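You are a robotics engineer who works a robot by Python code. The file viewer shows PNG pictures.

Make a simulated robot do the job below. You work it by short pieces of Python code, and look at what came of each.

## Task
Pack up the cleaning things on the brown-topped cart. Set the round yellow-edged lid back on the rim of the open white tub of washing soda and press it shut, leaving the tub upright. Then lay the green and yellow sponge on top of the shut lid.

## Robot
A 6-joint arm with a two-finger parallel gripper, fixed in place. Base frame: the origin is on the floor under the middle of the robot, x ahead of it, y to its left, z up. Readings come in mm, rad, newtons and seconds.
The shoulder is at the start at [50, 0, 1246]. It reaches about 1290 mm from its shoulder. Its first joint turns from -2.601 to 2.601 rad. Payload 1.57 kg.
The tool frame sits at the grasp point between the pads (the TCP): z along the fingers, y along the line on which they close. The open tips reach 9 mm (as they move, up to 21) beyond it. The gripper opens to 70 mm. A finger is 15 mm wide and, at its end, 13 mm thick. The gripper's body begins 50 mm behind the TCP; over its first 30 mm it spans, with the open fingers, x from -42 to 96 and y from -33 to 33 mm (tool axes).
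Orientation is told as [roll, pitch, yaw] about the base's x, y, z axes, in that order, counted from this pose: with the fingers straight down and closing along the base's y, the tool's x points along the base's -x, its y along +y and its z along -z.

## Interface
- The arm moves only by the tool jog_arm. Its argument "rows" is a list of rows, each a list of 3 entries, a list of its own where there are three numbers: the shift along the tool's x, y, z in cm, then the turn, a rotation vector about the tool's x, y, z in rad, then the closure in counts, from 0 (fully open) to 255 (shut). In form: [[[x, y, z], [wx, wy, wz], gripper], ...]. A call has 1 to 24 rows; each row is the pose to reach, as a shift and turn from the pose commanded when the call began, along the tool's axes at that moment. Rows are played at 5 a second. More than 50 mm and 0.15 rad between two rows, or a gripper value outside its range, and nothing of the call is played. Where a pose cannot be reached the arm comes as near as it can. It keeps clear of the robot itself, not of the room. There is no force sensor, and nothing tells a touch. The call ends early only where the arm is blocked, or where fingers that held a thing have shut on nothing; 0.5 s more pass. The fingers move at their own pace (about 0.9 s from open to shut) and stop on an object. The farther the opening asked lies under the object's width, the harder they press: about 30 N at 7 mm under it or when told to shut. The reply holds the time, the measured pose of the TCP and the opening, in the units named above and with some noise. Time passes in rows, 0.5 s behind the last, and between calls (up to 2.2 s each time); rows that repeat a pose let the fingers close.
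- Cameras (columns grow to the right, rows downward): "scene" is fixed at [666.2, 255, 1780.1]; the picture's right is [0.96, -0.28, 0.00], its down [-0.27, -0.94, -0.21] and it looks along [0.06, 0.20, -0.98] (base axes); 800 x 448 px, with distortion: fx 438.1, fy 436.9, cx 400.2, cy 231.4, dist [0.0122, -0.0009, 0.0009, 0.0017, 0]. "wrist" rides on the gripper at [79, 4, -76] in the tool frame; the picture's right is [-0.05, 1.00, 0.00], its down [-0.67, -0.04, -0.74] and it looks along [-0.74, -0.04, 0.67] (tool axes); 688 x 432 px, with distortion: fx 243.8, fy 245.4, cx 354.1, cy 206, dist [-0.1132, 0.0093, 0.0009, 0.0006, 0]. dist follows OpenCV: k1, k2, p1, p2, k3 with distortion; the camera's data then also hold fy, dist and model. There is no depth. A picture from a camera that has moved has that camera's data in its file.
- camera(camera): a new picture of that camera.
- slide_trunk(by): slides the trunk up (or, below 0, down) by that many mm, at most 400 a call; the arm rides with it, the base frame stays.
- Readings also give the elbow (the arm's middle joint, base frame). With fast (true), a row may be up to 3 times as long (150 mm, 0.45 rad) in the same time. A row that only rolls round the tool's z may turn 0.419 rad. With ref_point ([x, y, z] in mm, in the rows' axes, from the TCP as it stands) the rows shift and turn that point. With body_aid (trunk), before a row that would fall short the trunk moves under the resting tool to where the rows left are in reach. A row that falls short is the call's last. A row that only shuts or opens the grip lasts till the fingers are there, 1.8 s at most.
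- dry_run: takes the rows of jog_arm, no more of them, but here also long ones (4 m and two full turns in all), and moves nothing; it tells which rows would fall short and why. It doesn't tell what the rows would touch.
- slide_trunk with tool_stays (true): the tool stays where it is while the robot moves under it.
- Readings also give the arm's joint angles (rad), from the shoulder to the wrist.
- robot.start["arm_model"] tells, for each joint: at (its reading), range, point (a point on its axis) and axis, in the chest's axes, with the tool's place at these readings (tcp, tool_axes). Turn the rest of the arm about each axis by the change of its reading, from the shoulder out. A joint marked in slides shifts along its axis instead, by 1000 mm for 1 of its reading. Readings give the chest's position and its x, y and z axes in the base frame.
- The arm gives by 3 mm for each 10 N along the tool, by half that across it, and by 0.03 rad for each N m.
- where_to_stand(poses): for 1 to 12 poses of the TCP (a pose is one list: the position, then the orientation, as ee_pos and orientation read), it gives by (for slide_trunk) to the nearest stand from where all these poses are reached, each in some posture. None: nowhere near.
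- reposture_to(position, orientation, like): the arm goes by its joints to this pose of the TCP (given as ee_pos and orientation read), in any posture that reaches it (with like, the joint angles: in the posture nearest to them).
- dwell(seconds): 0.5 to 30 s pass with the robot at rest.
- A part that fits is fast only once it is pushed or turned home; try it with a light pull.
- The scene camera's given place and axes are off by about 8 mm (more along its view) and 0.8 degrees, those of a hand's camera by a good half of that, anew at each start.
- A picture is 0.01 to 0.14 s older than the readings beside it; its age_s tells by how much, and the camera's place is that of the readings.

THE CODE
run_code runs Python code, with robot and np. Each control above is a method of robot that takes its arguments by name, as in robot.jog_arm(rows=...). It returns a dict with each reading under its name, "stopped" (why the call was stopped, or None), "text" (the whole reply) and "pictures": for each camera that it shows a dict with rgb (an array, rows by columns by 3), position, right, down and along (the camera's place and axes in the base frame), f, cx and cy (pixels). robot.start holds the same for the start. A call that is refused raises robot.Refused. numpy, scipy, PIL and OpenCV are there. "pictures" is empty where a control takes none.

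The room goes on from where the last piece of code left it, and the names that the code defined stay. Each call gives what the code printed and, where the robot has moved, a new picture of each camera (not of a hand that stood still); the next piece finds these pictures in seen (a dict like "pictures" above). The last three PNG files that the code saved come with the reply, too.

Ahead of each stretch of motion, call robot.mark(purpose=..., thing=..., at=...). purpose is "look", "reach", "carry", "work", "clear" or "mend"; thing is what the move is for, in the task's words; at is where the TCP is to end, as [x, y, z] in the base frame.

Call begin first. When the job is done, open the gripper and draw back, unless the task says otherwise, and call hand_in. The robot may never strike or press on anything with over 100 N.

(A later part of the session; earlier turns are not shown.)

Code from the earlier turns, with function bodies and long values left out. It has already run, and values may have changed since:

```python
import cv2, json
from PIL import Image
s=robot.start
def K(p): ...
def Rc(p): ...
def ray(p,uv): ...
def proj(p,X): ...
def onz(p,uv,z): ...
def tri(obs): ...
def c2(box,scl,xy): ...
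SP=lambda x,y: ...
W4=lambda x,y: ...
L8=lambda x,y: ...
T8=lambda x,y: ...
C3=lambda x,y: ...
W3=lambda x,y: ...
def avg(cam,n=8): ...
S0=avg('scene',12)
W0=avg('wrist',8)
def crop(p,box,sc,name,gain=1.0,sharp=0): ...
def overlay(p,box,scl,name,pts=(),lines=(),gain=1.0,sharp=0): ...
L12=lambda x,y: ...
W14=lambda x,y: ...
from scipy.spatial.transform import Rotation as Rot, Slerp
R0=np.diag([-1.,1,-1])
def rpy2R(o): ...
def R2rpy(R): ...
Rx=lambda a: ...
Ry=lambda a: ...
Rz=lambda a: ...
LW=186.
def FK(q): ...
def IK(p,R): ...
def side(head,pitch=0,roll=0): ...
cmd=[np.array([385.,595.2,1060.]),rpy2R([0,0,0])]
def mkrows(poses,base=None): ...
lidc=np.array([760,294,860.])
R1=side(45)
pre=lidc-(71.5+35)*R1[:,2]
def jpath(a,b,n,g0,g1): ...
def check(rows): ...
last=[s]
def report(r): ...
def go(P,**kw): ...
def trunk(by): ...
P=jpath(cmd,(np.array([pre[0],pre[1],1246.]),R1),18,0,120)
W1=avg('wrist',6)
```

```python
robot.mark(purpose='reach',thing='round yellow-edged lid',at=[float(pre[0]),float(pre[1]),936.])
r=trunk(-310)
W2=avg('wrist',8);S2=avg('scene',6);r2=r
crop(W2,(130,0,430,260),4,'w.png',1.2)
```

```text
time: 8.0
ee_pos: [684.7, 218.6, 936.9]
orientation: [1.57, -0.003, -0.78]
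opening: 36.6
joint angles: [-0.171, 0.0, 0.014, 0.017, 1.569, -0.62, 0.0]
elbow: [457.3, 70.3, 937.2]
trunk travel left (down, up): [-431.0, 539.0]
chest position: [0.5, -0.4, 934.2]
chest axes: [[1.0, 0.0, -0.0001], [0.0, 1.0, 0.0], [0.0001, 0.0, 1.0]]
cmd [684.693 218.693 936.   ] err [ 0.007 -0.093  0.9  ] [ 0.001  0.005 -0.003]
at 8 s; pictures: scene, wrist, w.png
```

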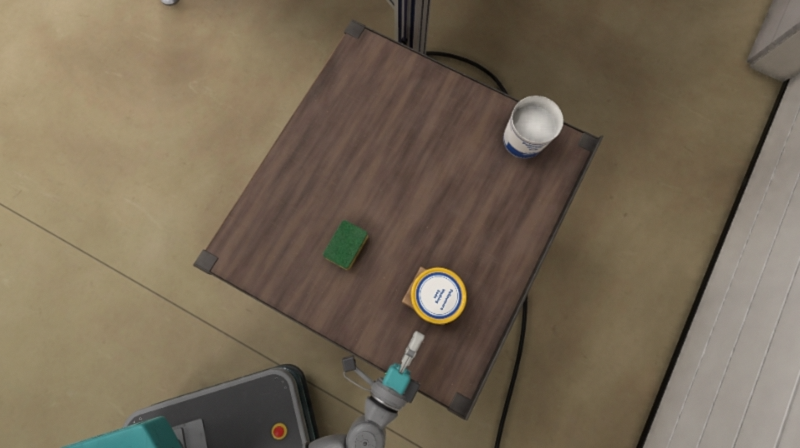

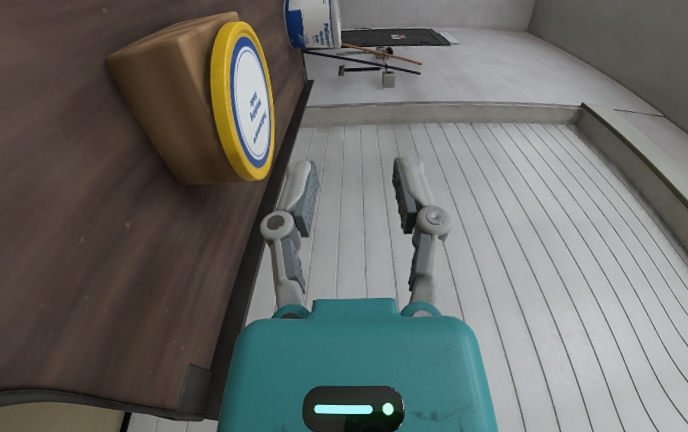

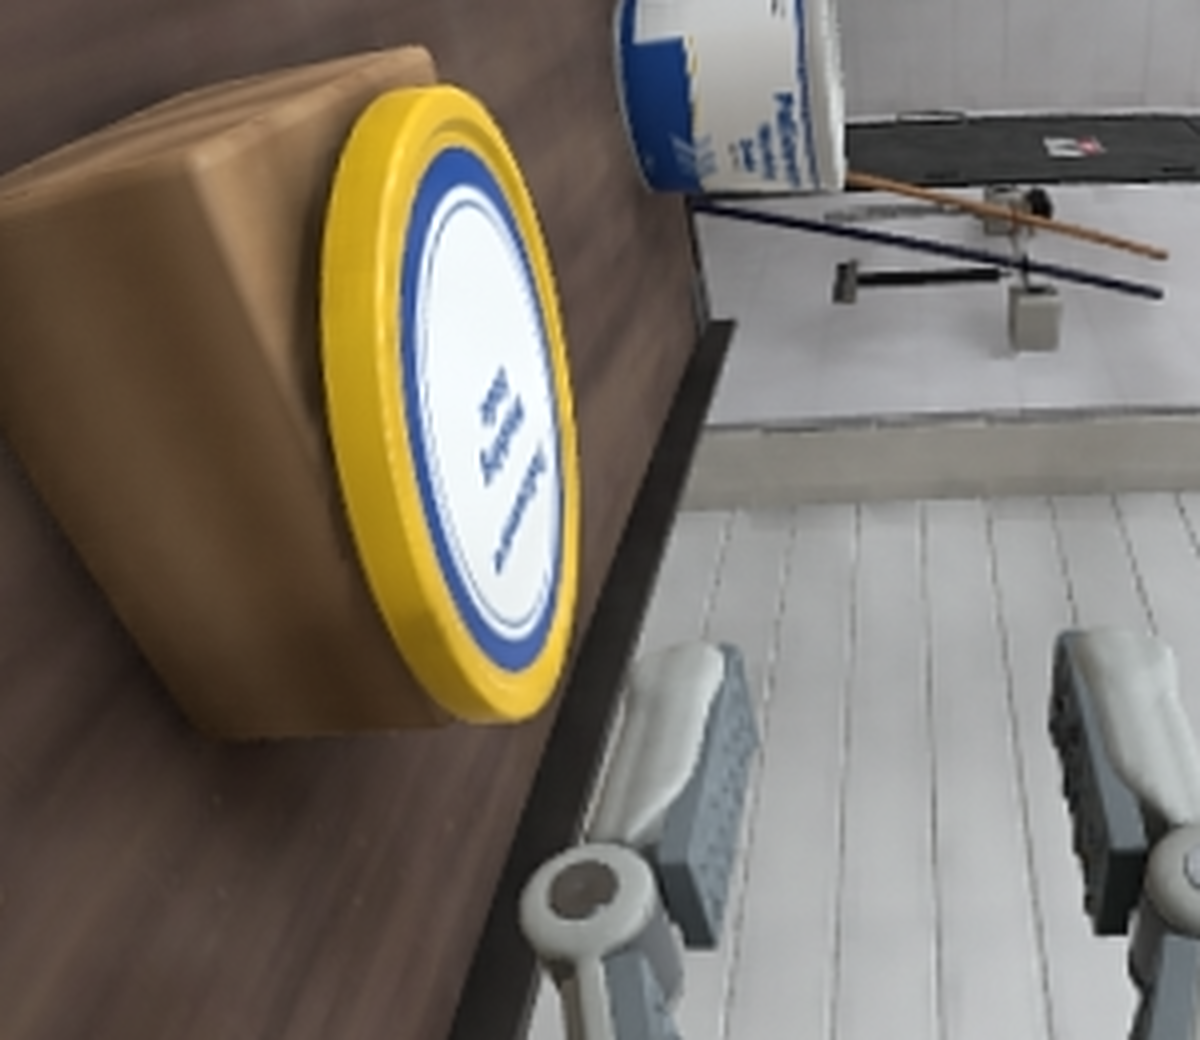

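```python
from scipy.optimize import least_squares
from scipy.ndimage import map_coordinates
def circ(c,r,n=181,R=np.eye(3),a0=0,a1=360):
    t=np.radians(np.linspace(a0,a1,n));return np.array(c)+r*np.c_[np.cos(t),np.sin(t),0*t]@R.T
def contours(p,fn,box,up=4):
    a=p['flt'][box[1]:box[3],box[0]:box[2]]
    a=cv2.resize(a,None,fx=up,fy=up,interpolation=cv2.INTER_CUBIC)
    m=fn(a).astype(np.uint8)
    cs,_=cv2.findContours(m,cv2.RETR_LIST,cv2.CHAIN_APPROX_NONE)
    cs=sorted(cs,key=lambda c:-cv2.contourArea(c))
    return [(c.reshape(-1,2)+0.5)/up-0.5+box[:2] for c in cs]
V4=lambda x,y:c2((130,0),4,(x,y))
print('block corner',tri([(S0,L12(82,560)),(W0,W14(405,428)),(W2,V4(192,155))]))
print('block corner2',tri([(S0,L12(308,135)),(W2,V4(428,45))]))
print('F',tri([(S0,L12(680,425)),(W2,V4(540,445))]))
print('e',tri([(S0,L12(560,648)),(W2,V4(499,566))]))
for z in (860,864,868):
    X=onz(W2,[V4(455,147),V4(400,300),V4(515,672),V4(563,520),V4(430,520),V4(525,260)],z)
    f=least_squares(lambda v:np.linalg.norm(X[:,:2]-v[:2],axis=1)-v[2],[760,294,48]);print(z,f.x,f.fun)
    X=onz(S0,[L12(252,480),L12(520,207),L12(800,490),L12(530,767)],z)
    f=least_squares(lambda v:np.linalg.norm(X[:,:2]-v[:2],axis=1)-v[2],[760,294,48]);print('  s',f.x,f.fun)
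Rm=rpy2R(r2['orientation']);pm=np.array(r2['ee_pos'])
def fing(pm,Rm,op,tip):
    return [np.array([pm+Rm@[x,sg*op/2,z] for x,z in ((7.5,-15),(7.5,tip),(-7.5,tip),(-7.5,-15))]) for sg in (1,-1)]
overlay(W2,(250,140,460,260),6,'w.png',lines=fing(pm,Rm,36.6,19),gain=1.3)
overlay(S2,(330,255,480,420),6,'s.png',lines=fing(pm,Rm,36.6,19))
crop(W1,(0,0,250,210),5,'w1.png',1.2)
```

```text
block corner (array([681.621, 301.917, 852.222]), [array([-0.4,  1.3]), array([ 1.2, -0.6]), array([ 4.6, -0.3])])
block corner2 (array([743.268, 364.807, 848.405]), [array([0.2, 0.2]), array([-0.2, -0.9])])
F (array([789.972, 298.08 , 853.233]), [array([-0.2, -0.2]), array([0.1, 0.7])])
e (array([758.4  , 265.309, 856.826]), [array([0.3, 0.5]), array([-0.2, -1.6])])
860 [752.087 291.496  40.714] [ 5.68  -4.59   7.951 -5.389 -3.049 -0.603]
  s [760.534 294.954  47.875] [-0.39   0.387 -0.388  0.391]
864 [743.237 287.919  38.689] [ 5.398 -4.362  7.556 -5.121 -2.897 -0.573]
  s [760.124 294.78   47.667] [-0.389  0.386 -0.386  0.389]
868 [734.387 284.342  36.663] [ 5.115 -4.134  7.16  -4.853 -2.745 -0.543]
  s [759.714 294.607  47.459] [-0.387  0.384 -0.384  0.387]
at 8 s; pictures: w.png, s.png, w1.png
```

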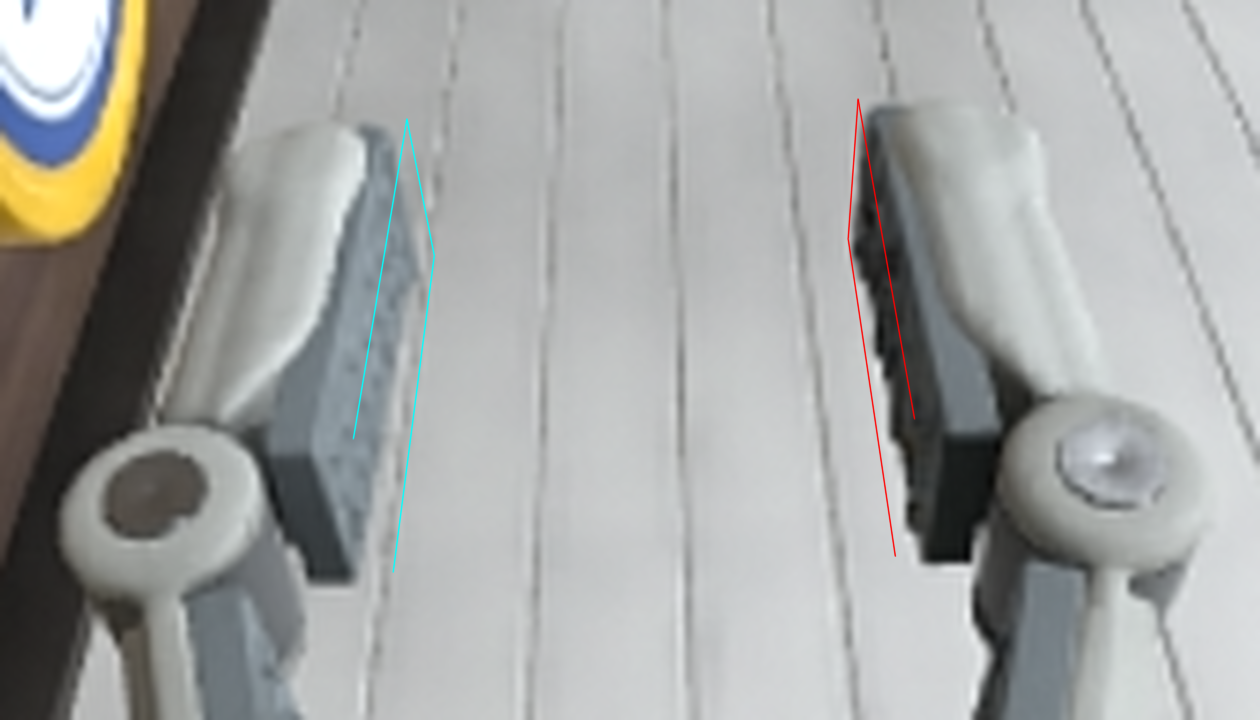

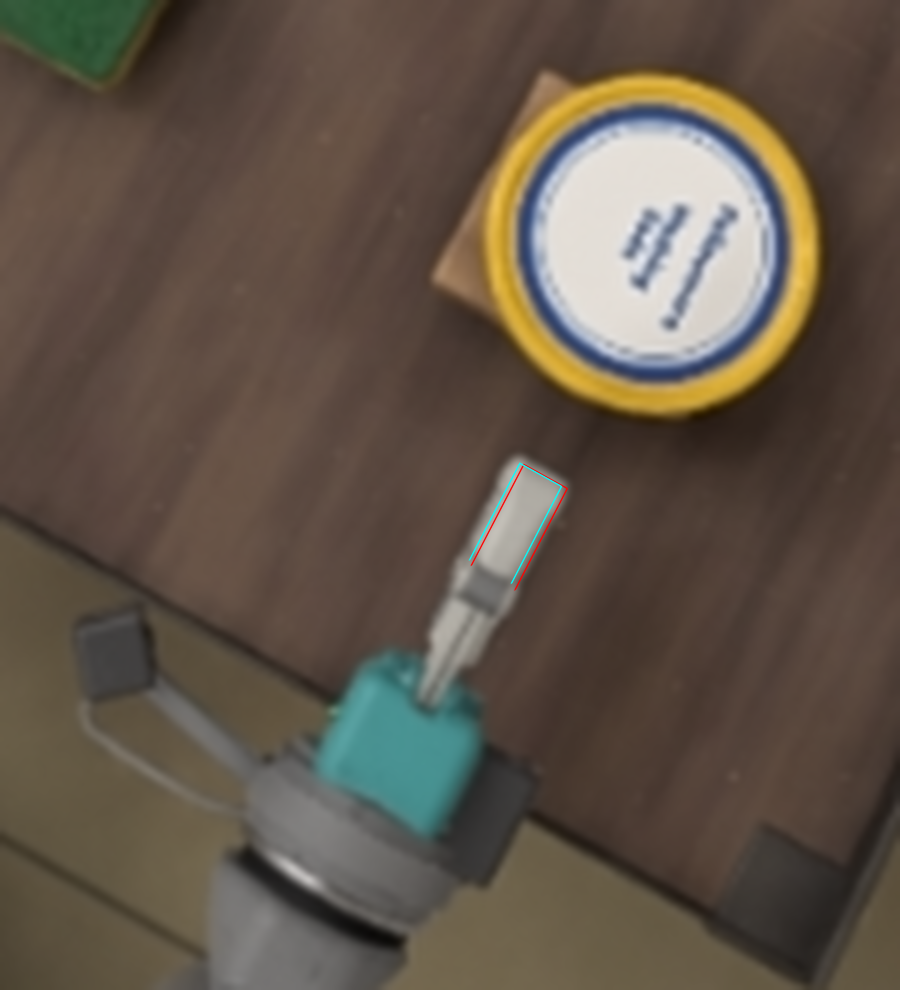

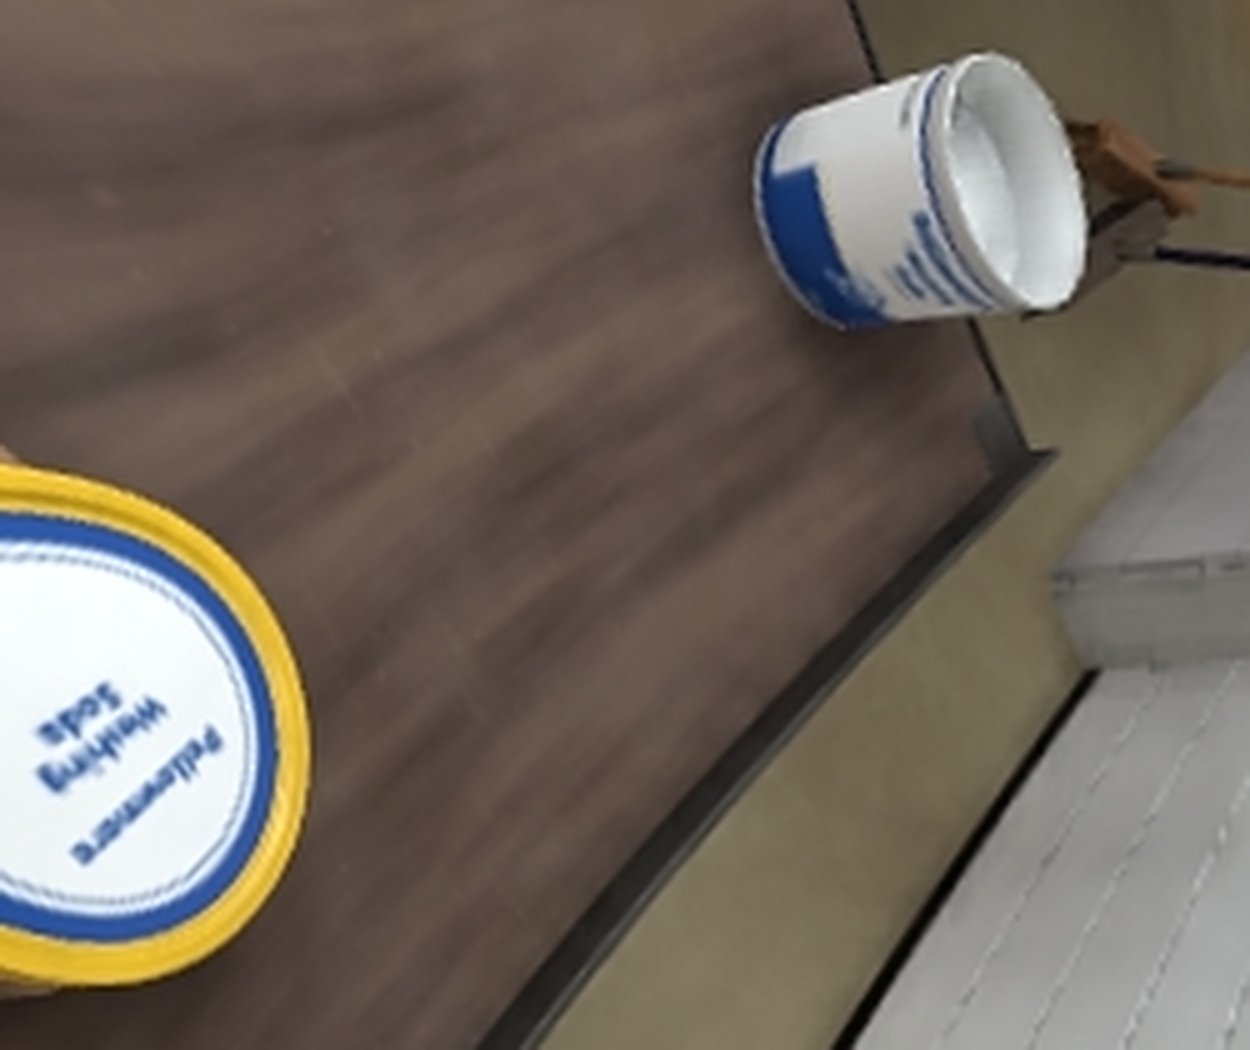

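```python
def edge_pts(p,curve,fn,sign,hw=3.0,minmag=8):
    # curve: Nx2 pixel polyline; search along the outward normal for the strongest gradient of fn(img) with the given sign
    g=fn(p['flt']);cen=curve.mean(0)
    t=np.gradient(curve,axis=0);n=np.c_[t[:,1],-t[:,0]];n/=np.linalg.norm(n,axis=1)[:,None]+1e-9
    if np.sum(n*(curve-cen))<0:n=-n
    ss=np.arange(-hw,hw+0.01,0.1);out=[]
    for c,nn in zip(curve,n):
        q=c+ss[:,None]*nn
        if q.min()<1 or q[:,0].max()>g.shape[1]-2 or q[:,1].max()>g.shape[0]-2: continue
        v=cv2.remap(g.astype(np.float32),q[None,:,0].astype(np.float32),q[None,:,1].astype(np.float32),cv2.INTER_CUBIC)[0]
        d=sign*(v[8:]-v[:-8]);i=np.argmax(d)
        if d[i]>minmag and 0<i<len(d)-1: out.append(q[i+4])
    return np.array(out)
def ell(pts,n=90):
    (cx,cy),(a,b),an=cv2.fitEllipse(np.array(pts,np.float32));t=np.linspace(0,2*np.pi,n,endpoint=False);an=np.radians(an)
    return np.c_[a/2*np.cos(t),b/2*np.sin(t)]@np.array([[np.cos(an),np.sin(an)],[-np.sin(an),np.cos(an)]])+[cx,cy]
def cdist(uv,curve):
    a=curve[:-1];d=curve[1:]-a
    w=uv[:,None]-a[None];t=np.clip((w*d).sum(2)/((d*d).sum(1)+1e-12),0,1)
    e=w-t[...,None]*d;D=np.linalg.norm(e,axis=2);i=D.argmin(1);k=np.arange(len(uv))
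    return D[k,i]*np.sign(e[k,i,0]*d[i,1]-e[k,i,1]*d[i,0])
RV=lambda v:Rot.from_rotvec(v).as_matrix()
pw=np.array([V4(455,147),V4(400,300),V4(515,672),V4(563,520),V4(430,520),V4(525,260)]);ps=np.array([L12(252,480),L12(520,207),L12(800,490),L12(530,767)])
f=least_squares(lambda v:np.r_[cdist(pw,proj(W2,circ(v[:3],v[3],R=RV([v[4],v[5],0])))),cdist(ps,proj(S0,circ(v[:3],v[3],R=RV([v[4],v[5],0]))))],[760,294,857,48,0,0],x_scale=[1,1,1,1,.01,.01])
print(f.x,f.fun);v=f.x;RL=RV([v[4],v[5],0]);print(RL[:,2])
Ls=[circ(v[:3],v[3],R=RL),circ(v[:3]+2*RL[:,2],59.5,R=RL),circ(v[:3]-10*RL[:,2],59.5,R=RL),circ(v[:3],v[3]*0.88,R=RL)]
overlay(W2,(190,10,300,190),6,'w.png',lines=Ls);overlay(W1,(0,80,80,210),6,'w1.png',lines=Ls);overlay(S0,(395,255,480,335),10,'s.png',lines=Ls)
```

```text
[761.493 293.676 856.348  49.279  -0.016   0.12 ] [ 0.031 -0.112 -0.562 -0.066  0.138 -0.031  0.07  -0.351  0.718  0.945]
[0.12  0.016 0.993]
at 8 s; pictures: w.png, w1.png, s.png
```

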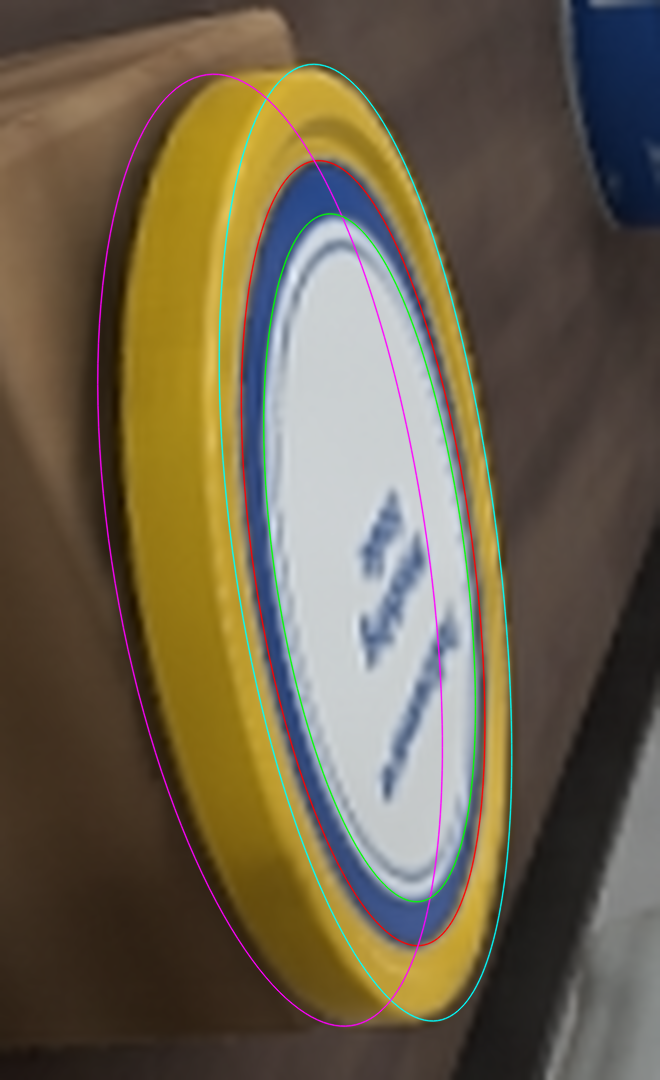

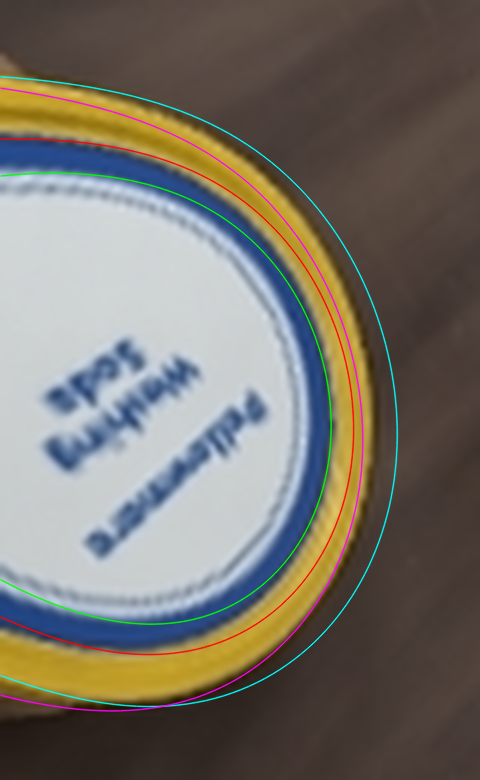

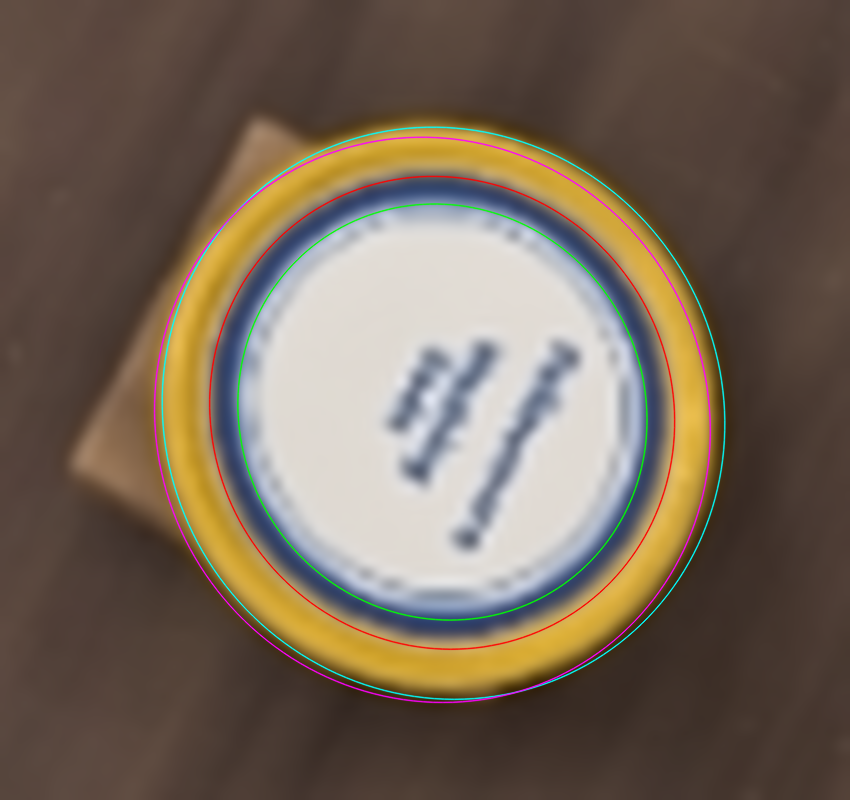

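```python
cal=np.zeros(12)
def cp(p,c=None):
    c=cal if c is None else c
    e=c[:6] if p['rgb'].shape[1]==800 else c[6:12]
    R=Rc(p);U,_,Vt=np.linalg.svd(R);R=U@Vt
    q=dict(p);q['position']=p['position']+R@e[:3];R=R@RV(e[3:]);q['right'],q['down'],q['along']=R.T
    return q
e1=np.array([.7071,.7071,0]);e2=np.array([.7071,-.7071,0])
def rect(p,z,res=1.0):
    a,b=np.meshgrid(np.arange(530,1300,res),np.arange(-210,530,res))
    X=a[...,None]*e1+b[...,None]*e2+[0,0,z]
    c=(X-p['position'])@Rc(p)
    uv=proj(p,X.reshape(-1,3)).reshape(*a.shape,2).astype(np.float32)
    bad=(c[...,2]<=0)|(np.hypot(c[...,0],c[...,1])>2.3*c[...,2]);uv[bad]=-10
    return cv2.remap(p['flt'],uv[...,0],uv[...,1],cv2.INTER_CUBIC),X,uv
ims=[rect(cp(p),800)[0] for p in (S0,W0,W1,W2)]
Image.fromarray(np.clip(np.vstack([np.hstack(ims[:2]),np.hstack(ims[2:])])*1.7,0,255).astype(np.uint8)).save('r.png')
```

```text
at 8 s; pictures: r.png
```

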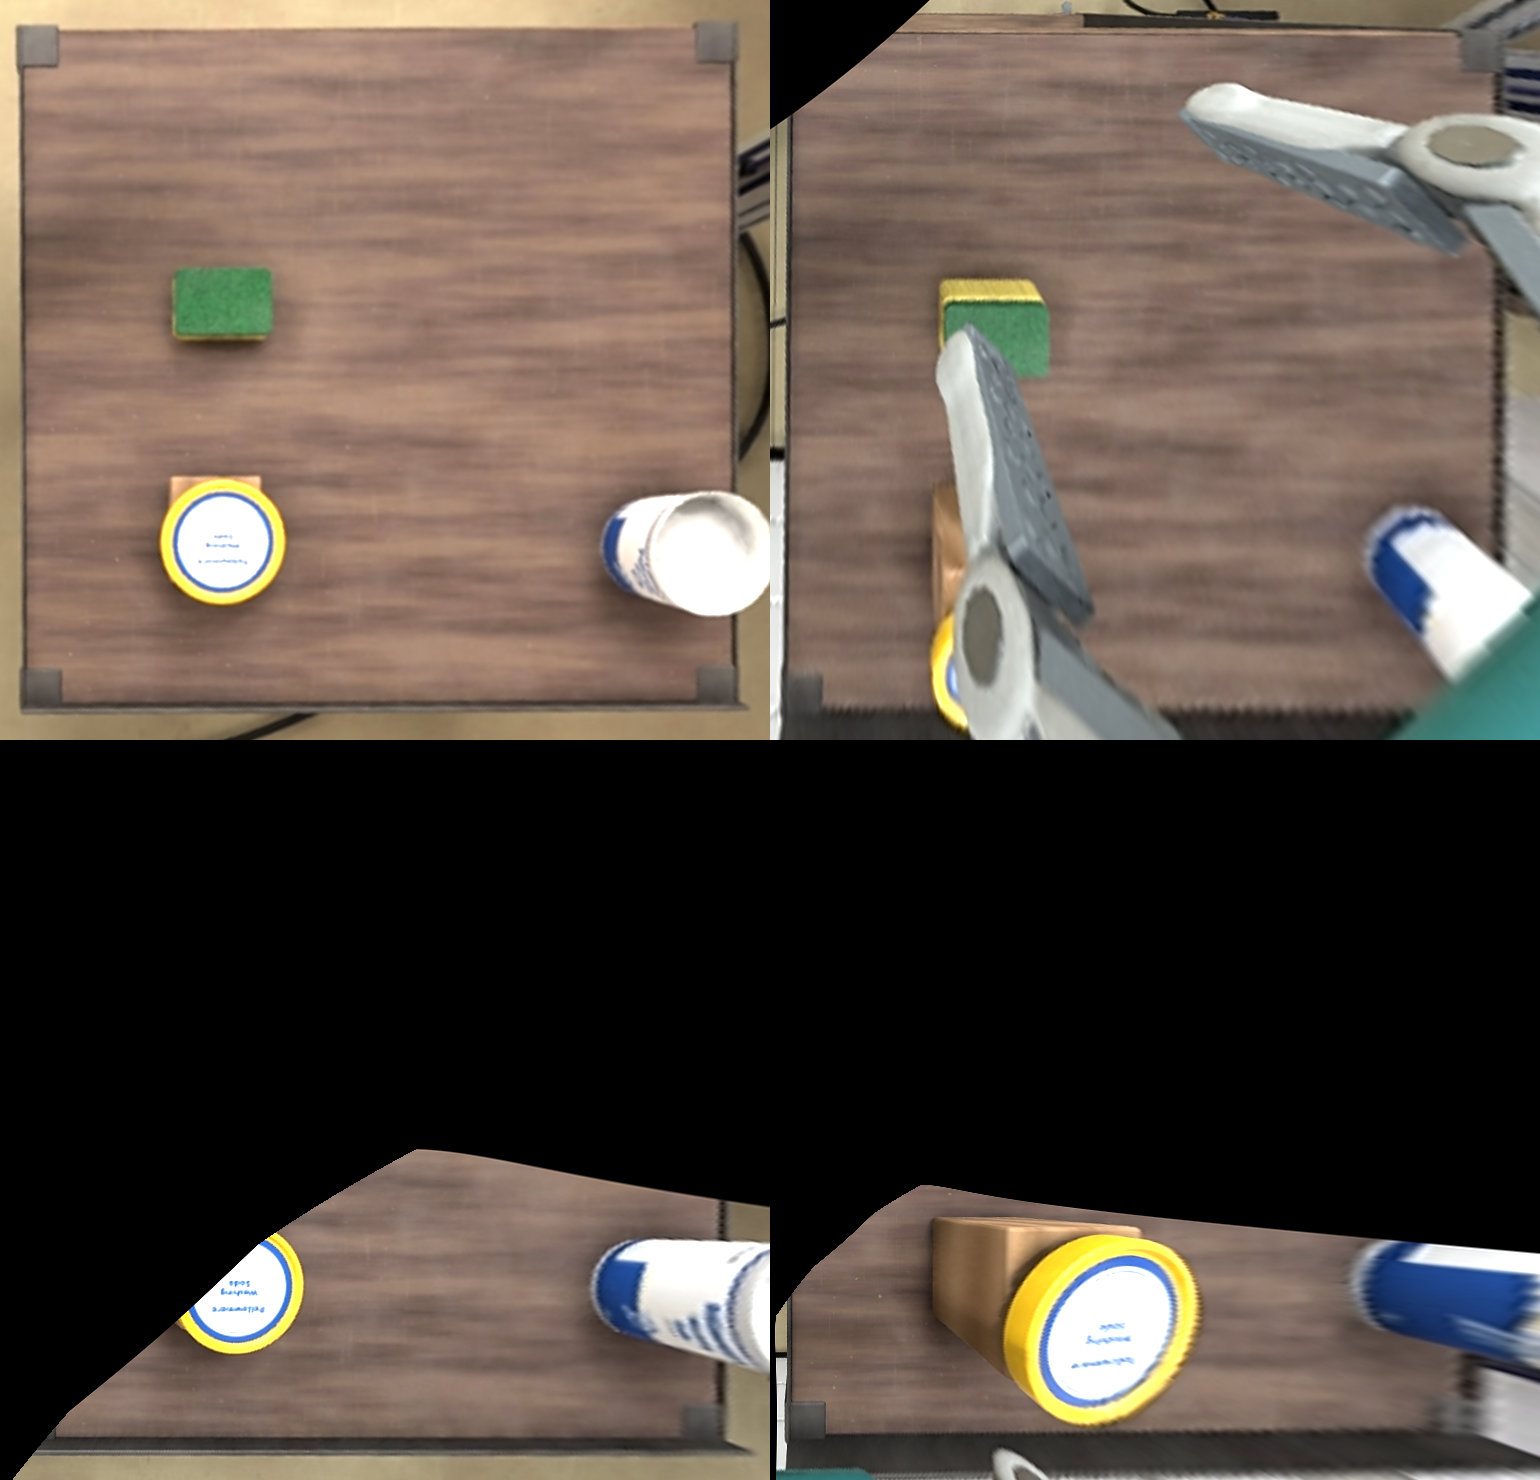

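```python
def woodmask(im):
    r,g,b=im[...,0],im[...,1],im[...,2]
    m=(r>35)&(r<140)&(r>1.08*g)&(r<1.45*g)&(b>0.78*g)&(b<1.08*g)
    m[:35]=0;m[695:]=0;m[:,:30]=0;m[:,720:]=0
    m=cv2.morphologyEx(m.astype(np.uint8),cv2.MORPH_CLOSE,np.ones((3,3)))
    return cv2.erode(m,np.ones((9,9)))
def bp(im,m):
    g=np.log(np.clip(im.mean(2),5,None)).astype(np.float32);m=m.astype(np.float32)
    G=lambda s:cv2.GaussianBlur(g*m,(0,0),s)/(cv2.GaussianBlur(m,(0,0),s)+1e-4)
    return (G(1.5)-G(9))*m
def match(pa,pb,z,h=28,sr=16,step=30):
    A,X,_=rect(cp(pa),z);B,_,_=rect(cp(pb),z);ma,mb=woodmask(A),woodmask(B);a,b=bp(A,ma),bp(B,mb);out=[]
    for i in range(h+sr,a.shape[0]-h-sr,step):
        for j in range(h+sr,a.shape[1]-h-sr,step):
            if ma[i-h:i+h+1,j-h:j+h+1].mean()<0.98 or mb[i-h:i+h+1,j-h:j+h+1].mean()<0.98: continue
            c=cv2.matchTemplate(a[i-h-sr:i+h+sr+1,j-h-sr:j+h+sr+1],b[i-h:i+h+1,j-h:j+h+1],cv2.TM_CCOEFF_NORMED)
            y,x=np.unravel_index(c.argmax(),c.shape)
            if c.max()<0.85 or not(0<y<2*sr and 0<x<2*sr): continue
            dx=x-sr+0.5*(c[y,x-1]-c[y,x+1])/(c[y,x-1]-2*c[y,x]+c[y,x+1]);dy=y-sr+0.5*(c[y-1,x]-c[y+1,x])/(c[y-1,x]-2*c[y,x]+c[y+1,x])
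            out.append(np.r_[proj(cp(pa),X[i,j]+dx*e1+dy*e2),proj(cp(pb),X[i,j])])
    return np.array(out)
WS=[W0,W1,W2];M=[match(S0,w,800) for w in WS];print([len(m) for m in M])
def pert(p,e):
    q=dict(p);q['position']=p['position']+e[:3];q['right'],q['down'],q['along']=(RV(e[3:])@Rc(p)).T;return q
def res_tab(v,show=False):
    c=v[:12];z=v[12];out=[c/np.array([5,5,9,.009,.009,.009,3,3,4,.005,.005,.005])]
    for k,(w,m) in enumerate(zip(WS,M)):
        e=v[13+6*k:19+6*k];out.append(e/np.array([.5,.5,.5,.002,.002,.002]))
        if len(m)==0: continue
        d=(onz(cp(S0,c),m[:,:2],z)-onz(pert(cp(w,c),e),m[:,2:],z)).reshape(-1,3)[:,:2]
        if show: print(k,d.mean(0),d.std(0))
        out.append(d@e1[:2]/1.5);out.append(d@e2[:2]/0.7)
    return np.concatenate(out)
v0=np.r_[np.zeros(12),800,np.zeros(18)];res_tab(v0,True)
f=least_squares(res_tab,v0,x_scale='jac',loss='soft_l1');res_tab(f.x,True)
np.set_printoptions(precision=4,suppress=True)
print(f.x[:13],f.x[13:].reshape(-1,6));print(np.sqrt(np.diag(np.linalg.inv(f.jac.T@f.jac)))[:13])
```

```text
[249, 61, 8]
0 [-0.084  7.045] [1.259 2.447]
1 [7.567 5.427] [1.242 1.388]
2 [9.004 2.303] [2.034 0.773]
0 [-0.008 -0.005] [0.515 0.498]
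1 [-0.02  -0.024] [0.28  0.297]
2 [0.21  0.318] [0.744 0.629]
[ -1.186    1.922    1.6721  -0.0006   0.0026   0.0047   0.4378  -0.5334
   1.1364   0.0023   0.0074  -0.0018 796.5203] [[ 0.0722 -0.0287 -0.0318  0.0006  0.0003  0.0006]
 [-0.0933 -0.2298  0.0966 -0.0014  0.0003 -0.0002]
 [ 0.036   0.2887 -0.0546  0.001  -0.0002  0.0002]]
[3.1857 1.9971 2.46   0.0018 0.0019 0.0021 1.3353 1.3362 2.9288 0.0018
 0.002  0.002  1.4976]
at 8 s; pictures: none, as the robot has not moved
```

```python
cal=f.x[:12].copy();vt=f.x.copy();ZT=vt[12]
chR=lambda a:a[...,0]
def lidR(v): return RV([v[3],v[4],0])
vl=np.array([761.5,293.7,855,-0.016,0.12,49.2,43.4])
views=[cp(S0),pert(cp(W1),vt[19:25]),pert(cp(W2),vt[25:31])]
def fitlid(views,vl,hw=2.0,fixr=False,it=3):
    vl=vl.copy()
    for _ in range(it):
        E=[(edge_pts(p,proj(p,circ(vl[:3],vl[5],91,lidR(vl))),chR,1,hw),edge_pts(p,proj(p,circ(vl[:3],vl[6],91,lidR(vl))),chR,-1,hw)) for p in views]
        def res(v): return np.concatenate([cdist(e[k],proj(p,circ(v[:3],v[5+k],181,lidR(v)))) for p,e in zip(views,E) for k in (0,1)])
        g=least_squares(res,vl,x_scale=[1,1,1,.01,.01,1,1],loss='soft_l1',f_scale=0.3);vl=g.x
    print(vl,lidR(vl)[:,2],np.median(abs(g.fun)),g.fun.std());return vl,E
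vl,EL=fitlid(views,vl)
RL=lidR(vl);n=RL[:,2];print('tilt along e1,e2',np.degrees(n@e1),np.degrees(n@e2))
Ls=[circ(vl[:3],vl[5],R=RL),circ(vl[:3]+2*n,59.5,R=RL),circ(vl[:3]-8*n,59.5,R=RL),circ(vl[:3],vl[6],R=RL)]
overlay(views[2],(190,10,300,190),6,'w.png',lines=Ls);overlay(views[1],(0,80,80,210),6,'w1.png',lines=Ls);overlay(views[0],(395,255,480,335),10,'s.png',lines=Ls)
print('block corner',tri([(views[0],L12(82,560)),(cp(W0),W14(405,428)),(views[2],V4(192,155))]))
print('block corner2',tri([(views[0],L12(308,135)),(views[2],V4(428,45))]))
B=onz(views[2],[(106,58),V4(205,737)],ZT);print(B,B@e1,B@e2,vl[:3]@e1,vl[:3]@e2)
```

```text
[760.4276 292.6729 858.0654   0.0009   0.0774  48.0887  42.141 ] [ 0.0773 -0.0009  0.997 ] 0.195601976688569 0.36712906784043653
tilt along e1,e2 3.0962538224266094 3.1672327983318147
block corner (array([683.3161, 302.9751, 850.4614]), [array([ 0. , -0.4]), array([-0.4, -0.1]), array([-0.1,  0.5])])
block corner2 (array([742.4308, 362.5148, 851.4696]), [array([-0.1, -0.1]), array([0.1, 0.5])])
[[686.0513 305.4924 796.5203]
 [754.9643 234.6863 796.5203]] [701.1206 699.7819] [269.0932 367.8885] 744.6473292886138 330.74936852858997
at 8 s; pictures: w.png, w1.png, s.png
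```

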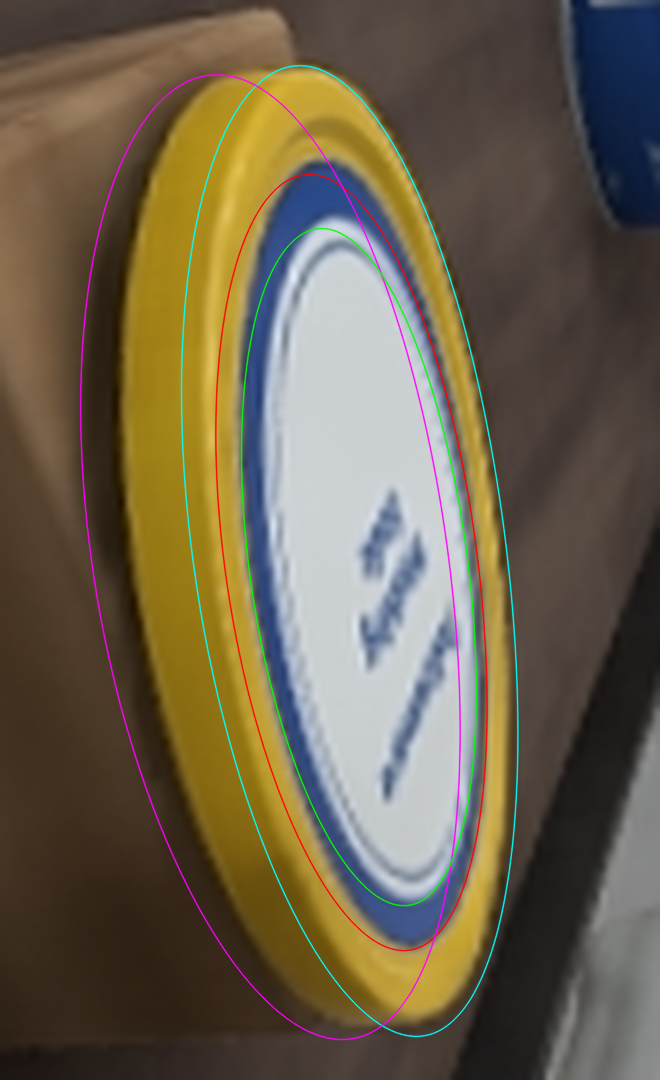

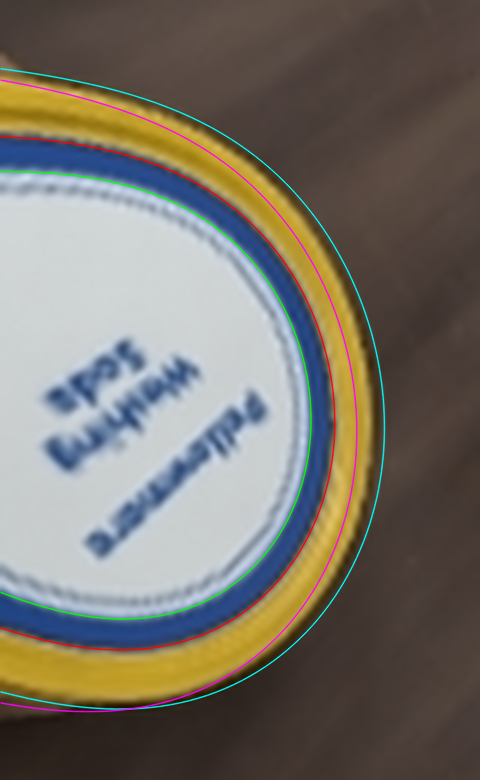

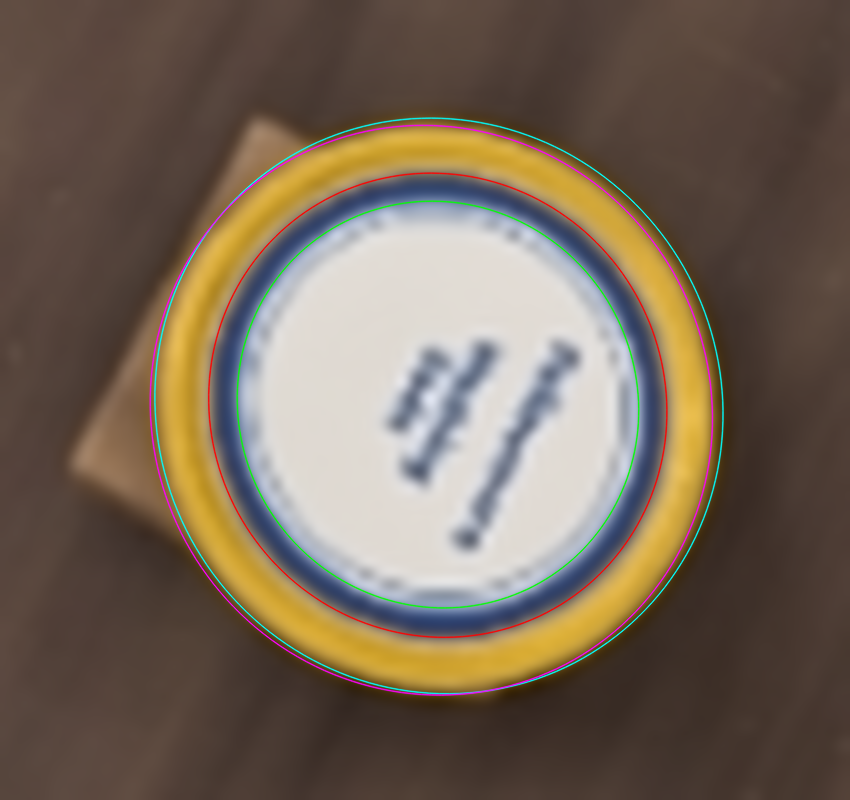

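```python
v_=[761.493,293.676,856.348,49.279,-0.016,0.12];R_=RV([v_[4],v_[5],0])
EL[2]=(edge_pts(W2,proj(W2,circ(v_[:3],v_[3],91,R_)),chR,1,2),edge_pts(W2,proj(W2,circ(v_[:3],v_[3]*.88,91,R_)),chR,-1,2))
def res(v): return np.concatenate([cdist(e[k],proj(p,circ(v[:3],v[5+k],181,lidR(v)))) for p,e in zip(views,EL) for k in (0,1)])
g=least_squares(res,vl,x_scale=[1,1,1,.01,.01,1,1],loss='soft_l1',f_scale=0.3);vl=g.x;print(vl,g.fun.std())
RL=lidR(vl);n=RL[:,2];print('tilt along e1,e2',np.degrees(n@e1),np.degrees(n@e2))
Ls=[circ(vl[:3],vl[5],R=RL),circ(vl[:3]+1*n,58,R=RL),circ(vl[:3]-8*n,58,R=RL),circ(vl[:3],vl[6],R=RL)]
overlay(views[2],(190,10,300,190),6,'w.png',lines=Ls);overlay(views[1],(0,80,80,210),6,'w1.png',lines=Ls);overlay(views[0],(395,255,480,335),10,'s.png',lines=Ls)
print(vl[:3]@e1,vl[:3]@e2, vl[:3]-58*RL@e1)
```

```text
[759.9239 292.8947 859.5871  -0.0011   0.1072  48.3426  42.288 ] 0.35596808110397343
tilt along e1,e2 4.378658550340486 4.29056748998758
744.4480329705058 330.23629182528964 [719.1499 251.8854 864.0196]
at 8 s; pictures: w.png, w1.png, s.png
```

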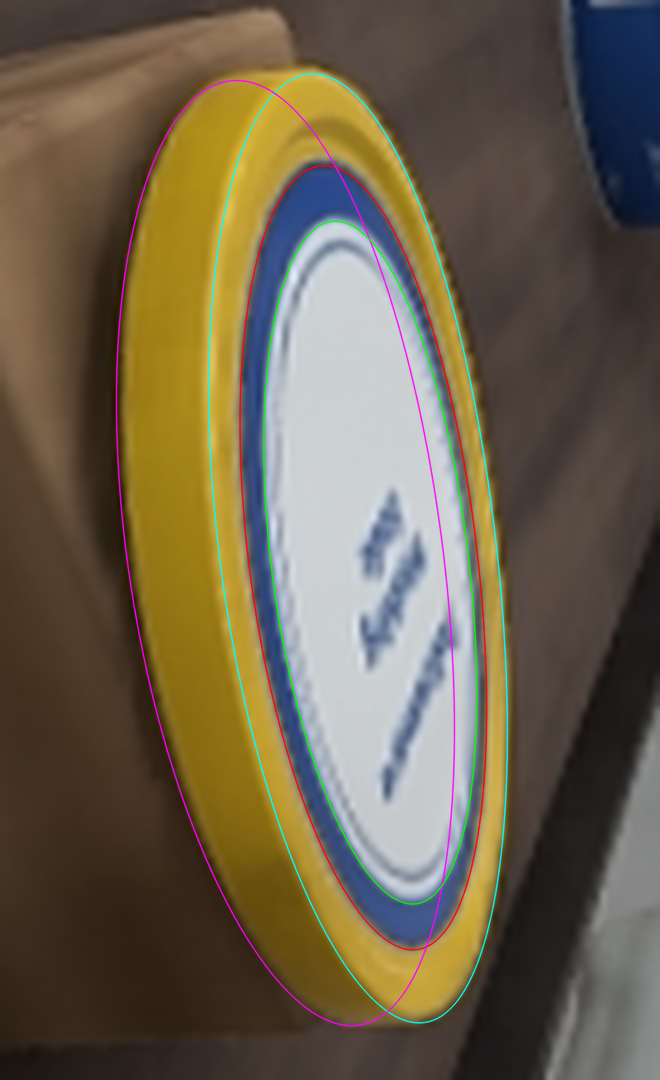

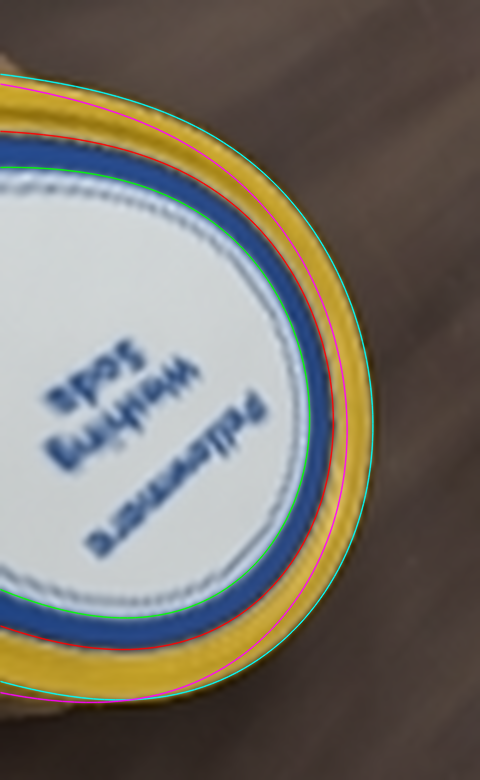

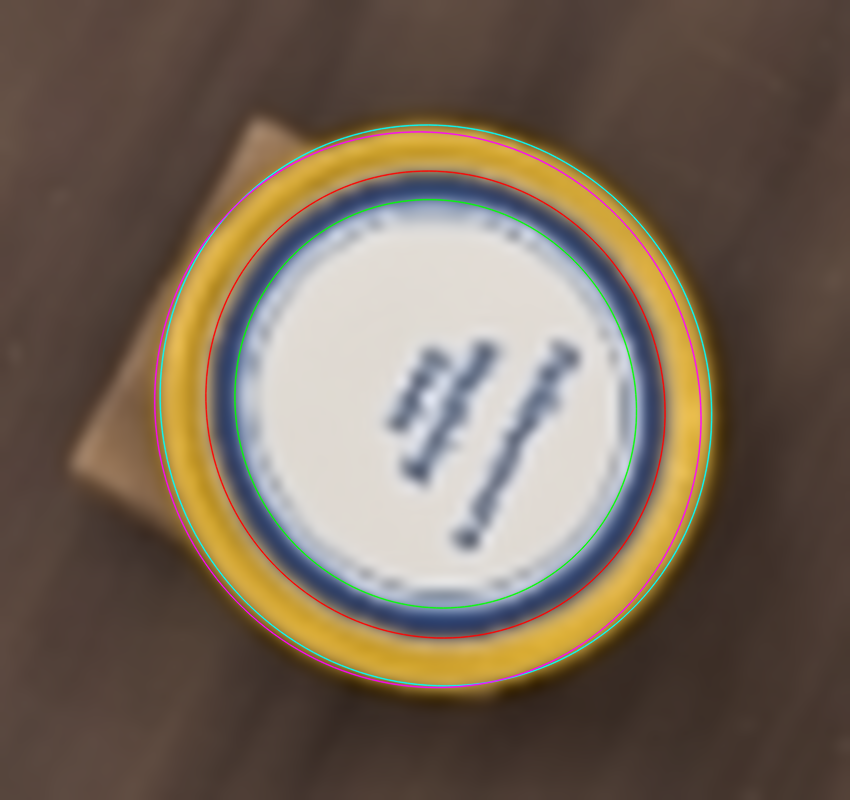

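```python
robot.mark(purpose='reach',thing='round yellow-edged lid',at=[float(pre[0]),float(pre[1]),875.])
r=trunk(-61)
W3=avg('wrist',8);S3=avg('scene',6);r3=r
def crot(p,box,scl,name,gain=1.2,lines=(),pts=()):
    overlay(p,box,scl,name,pts=pts,lines=lines,gain=gain);Image.open(name).rotate(90,expand=True).save(name)
crot(cp(W3),(260,0,400,200),7,'w.png',1.4)
crot(cp(W3),(260,0,400,200),7,'w1.png',1.4,Ls)
```

```text
time: 9.2
ee_pos: [684.9, 219.3, 874.9]
orientation: [1.57, -0.003, -0.78]
opening: 36.6
joint angles: [-0.171, 0.0, 0.014, 0.017, 1.569, -0.62, 0.0]
elbow: [456.1, 69.0, 873.7]
trunk travel left (down, up): [-370.0, 600.0]
chest position: [-0.8, 0.5, 874.3]
chest axes: [[1.0, 0.0, -0.0001], [0.0, 1.0, 0.0], [0.0001, 0.0, 1.0]]
cmd [684.6931 218.6931 875.    ] err [ 0.2069  0.6069 -0.1   ] [ 0.0008  0.0054 -0.003 ]
at 9 s; pictures: scene, wrist, w.png, w1.png
```

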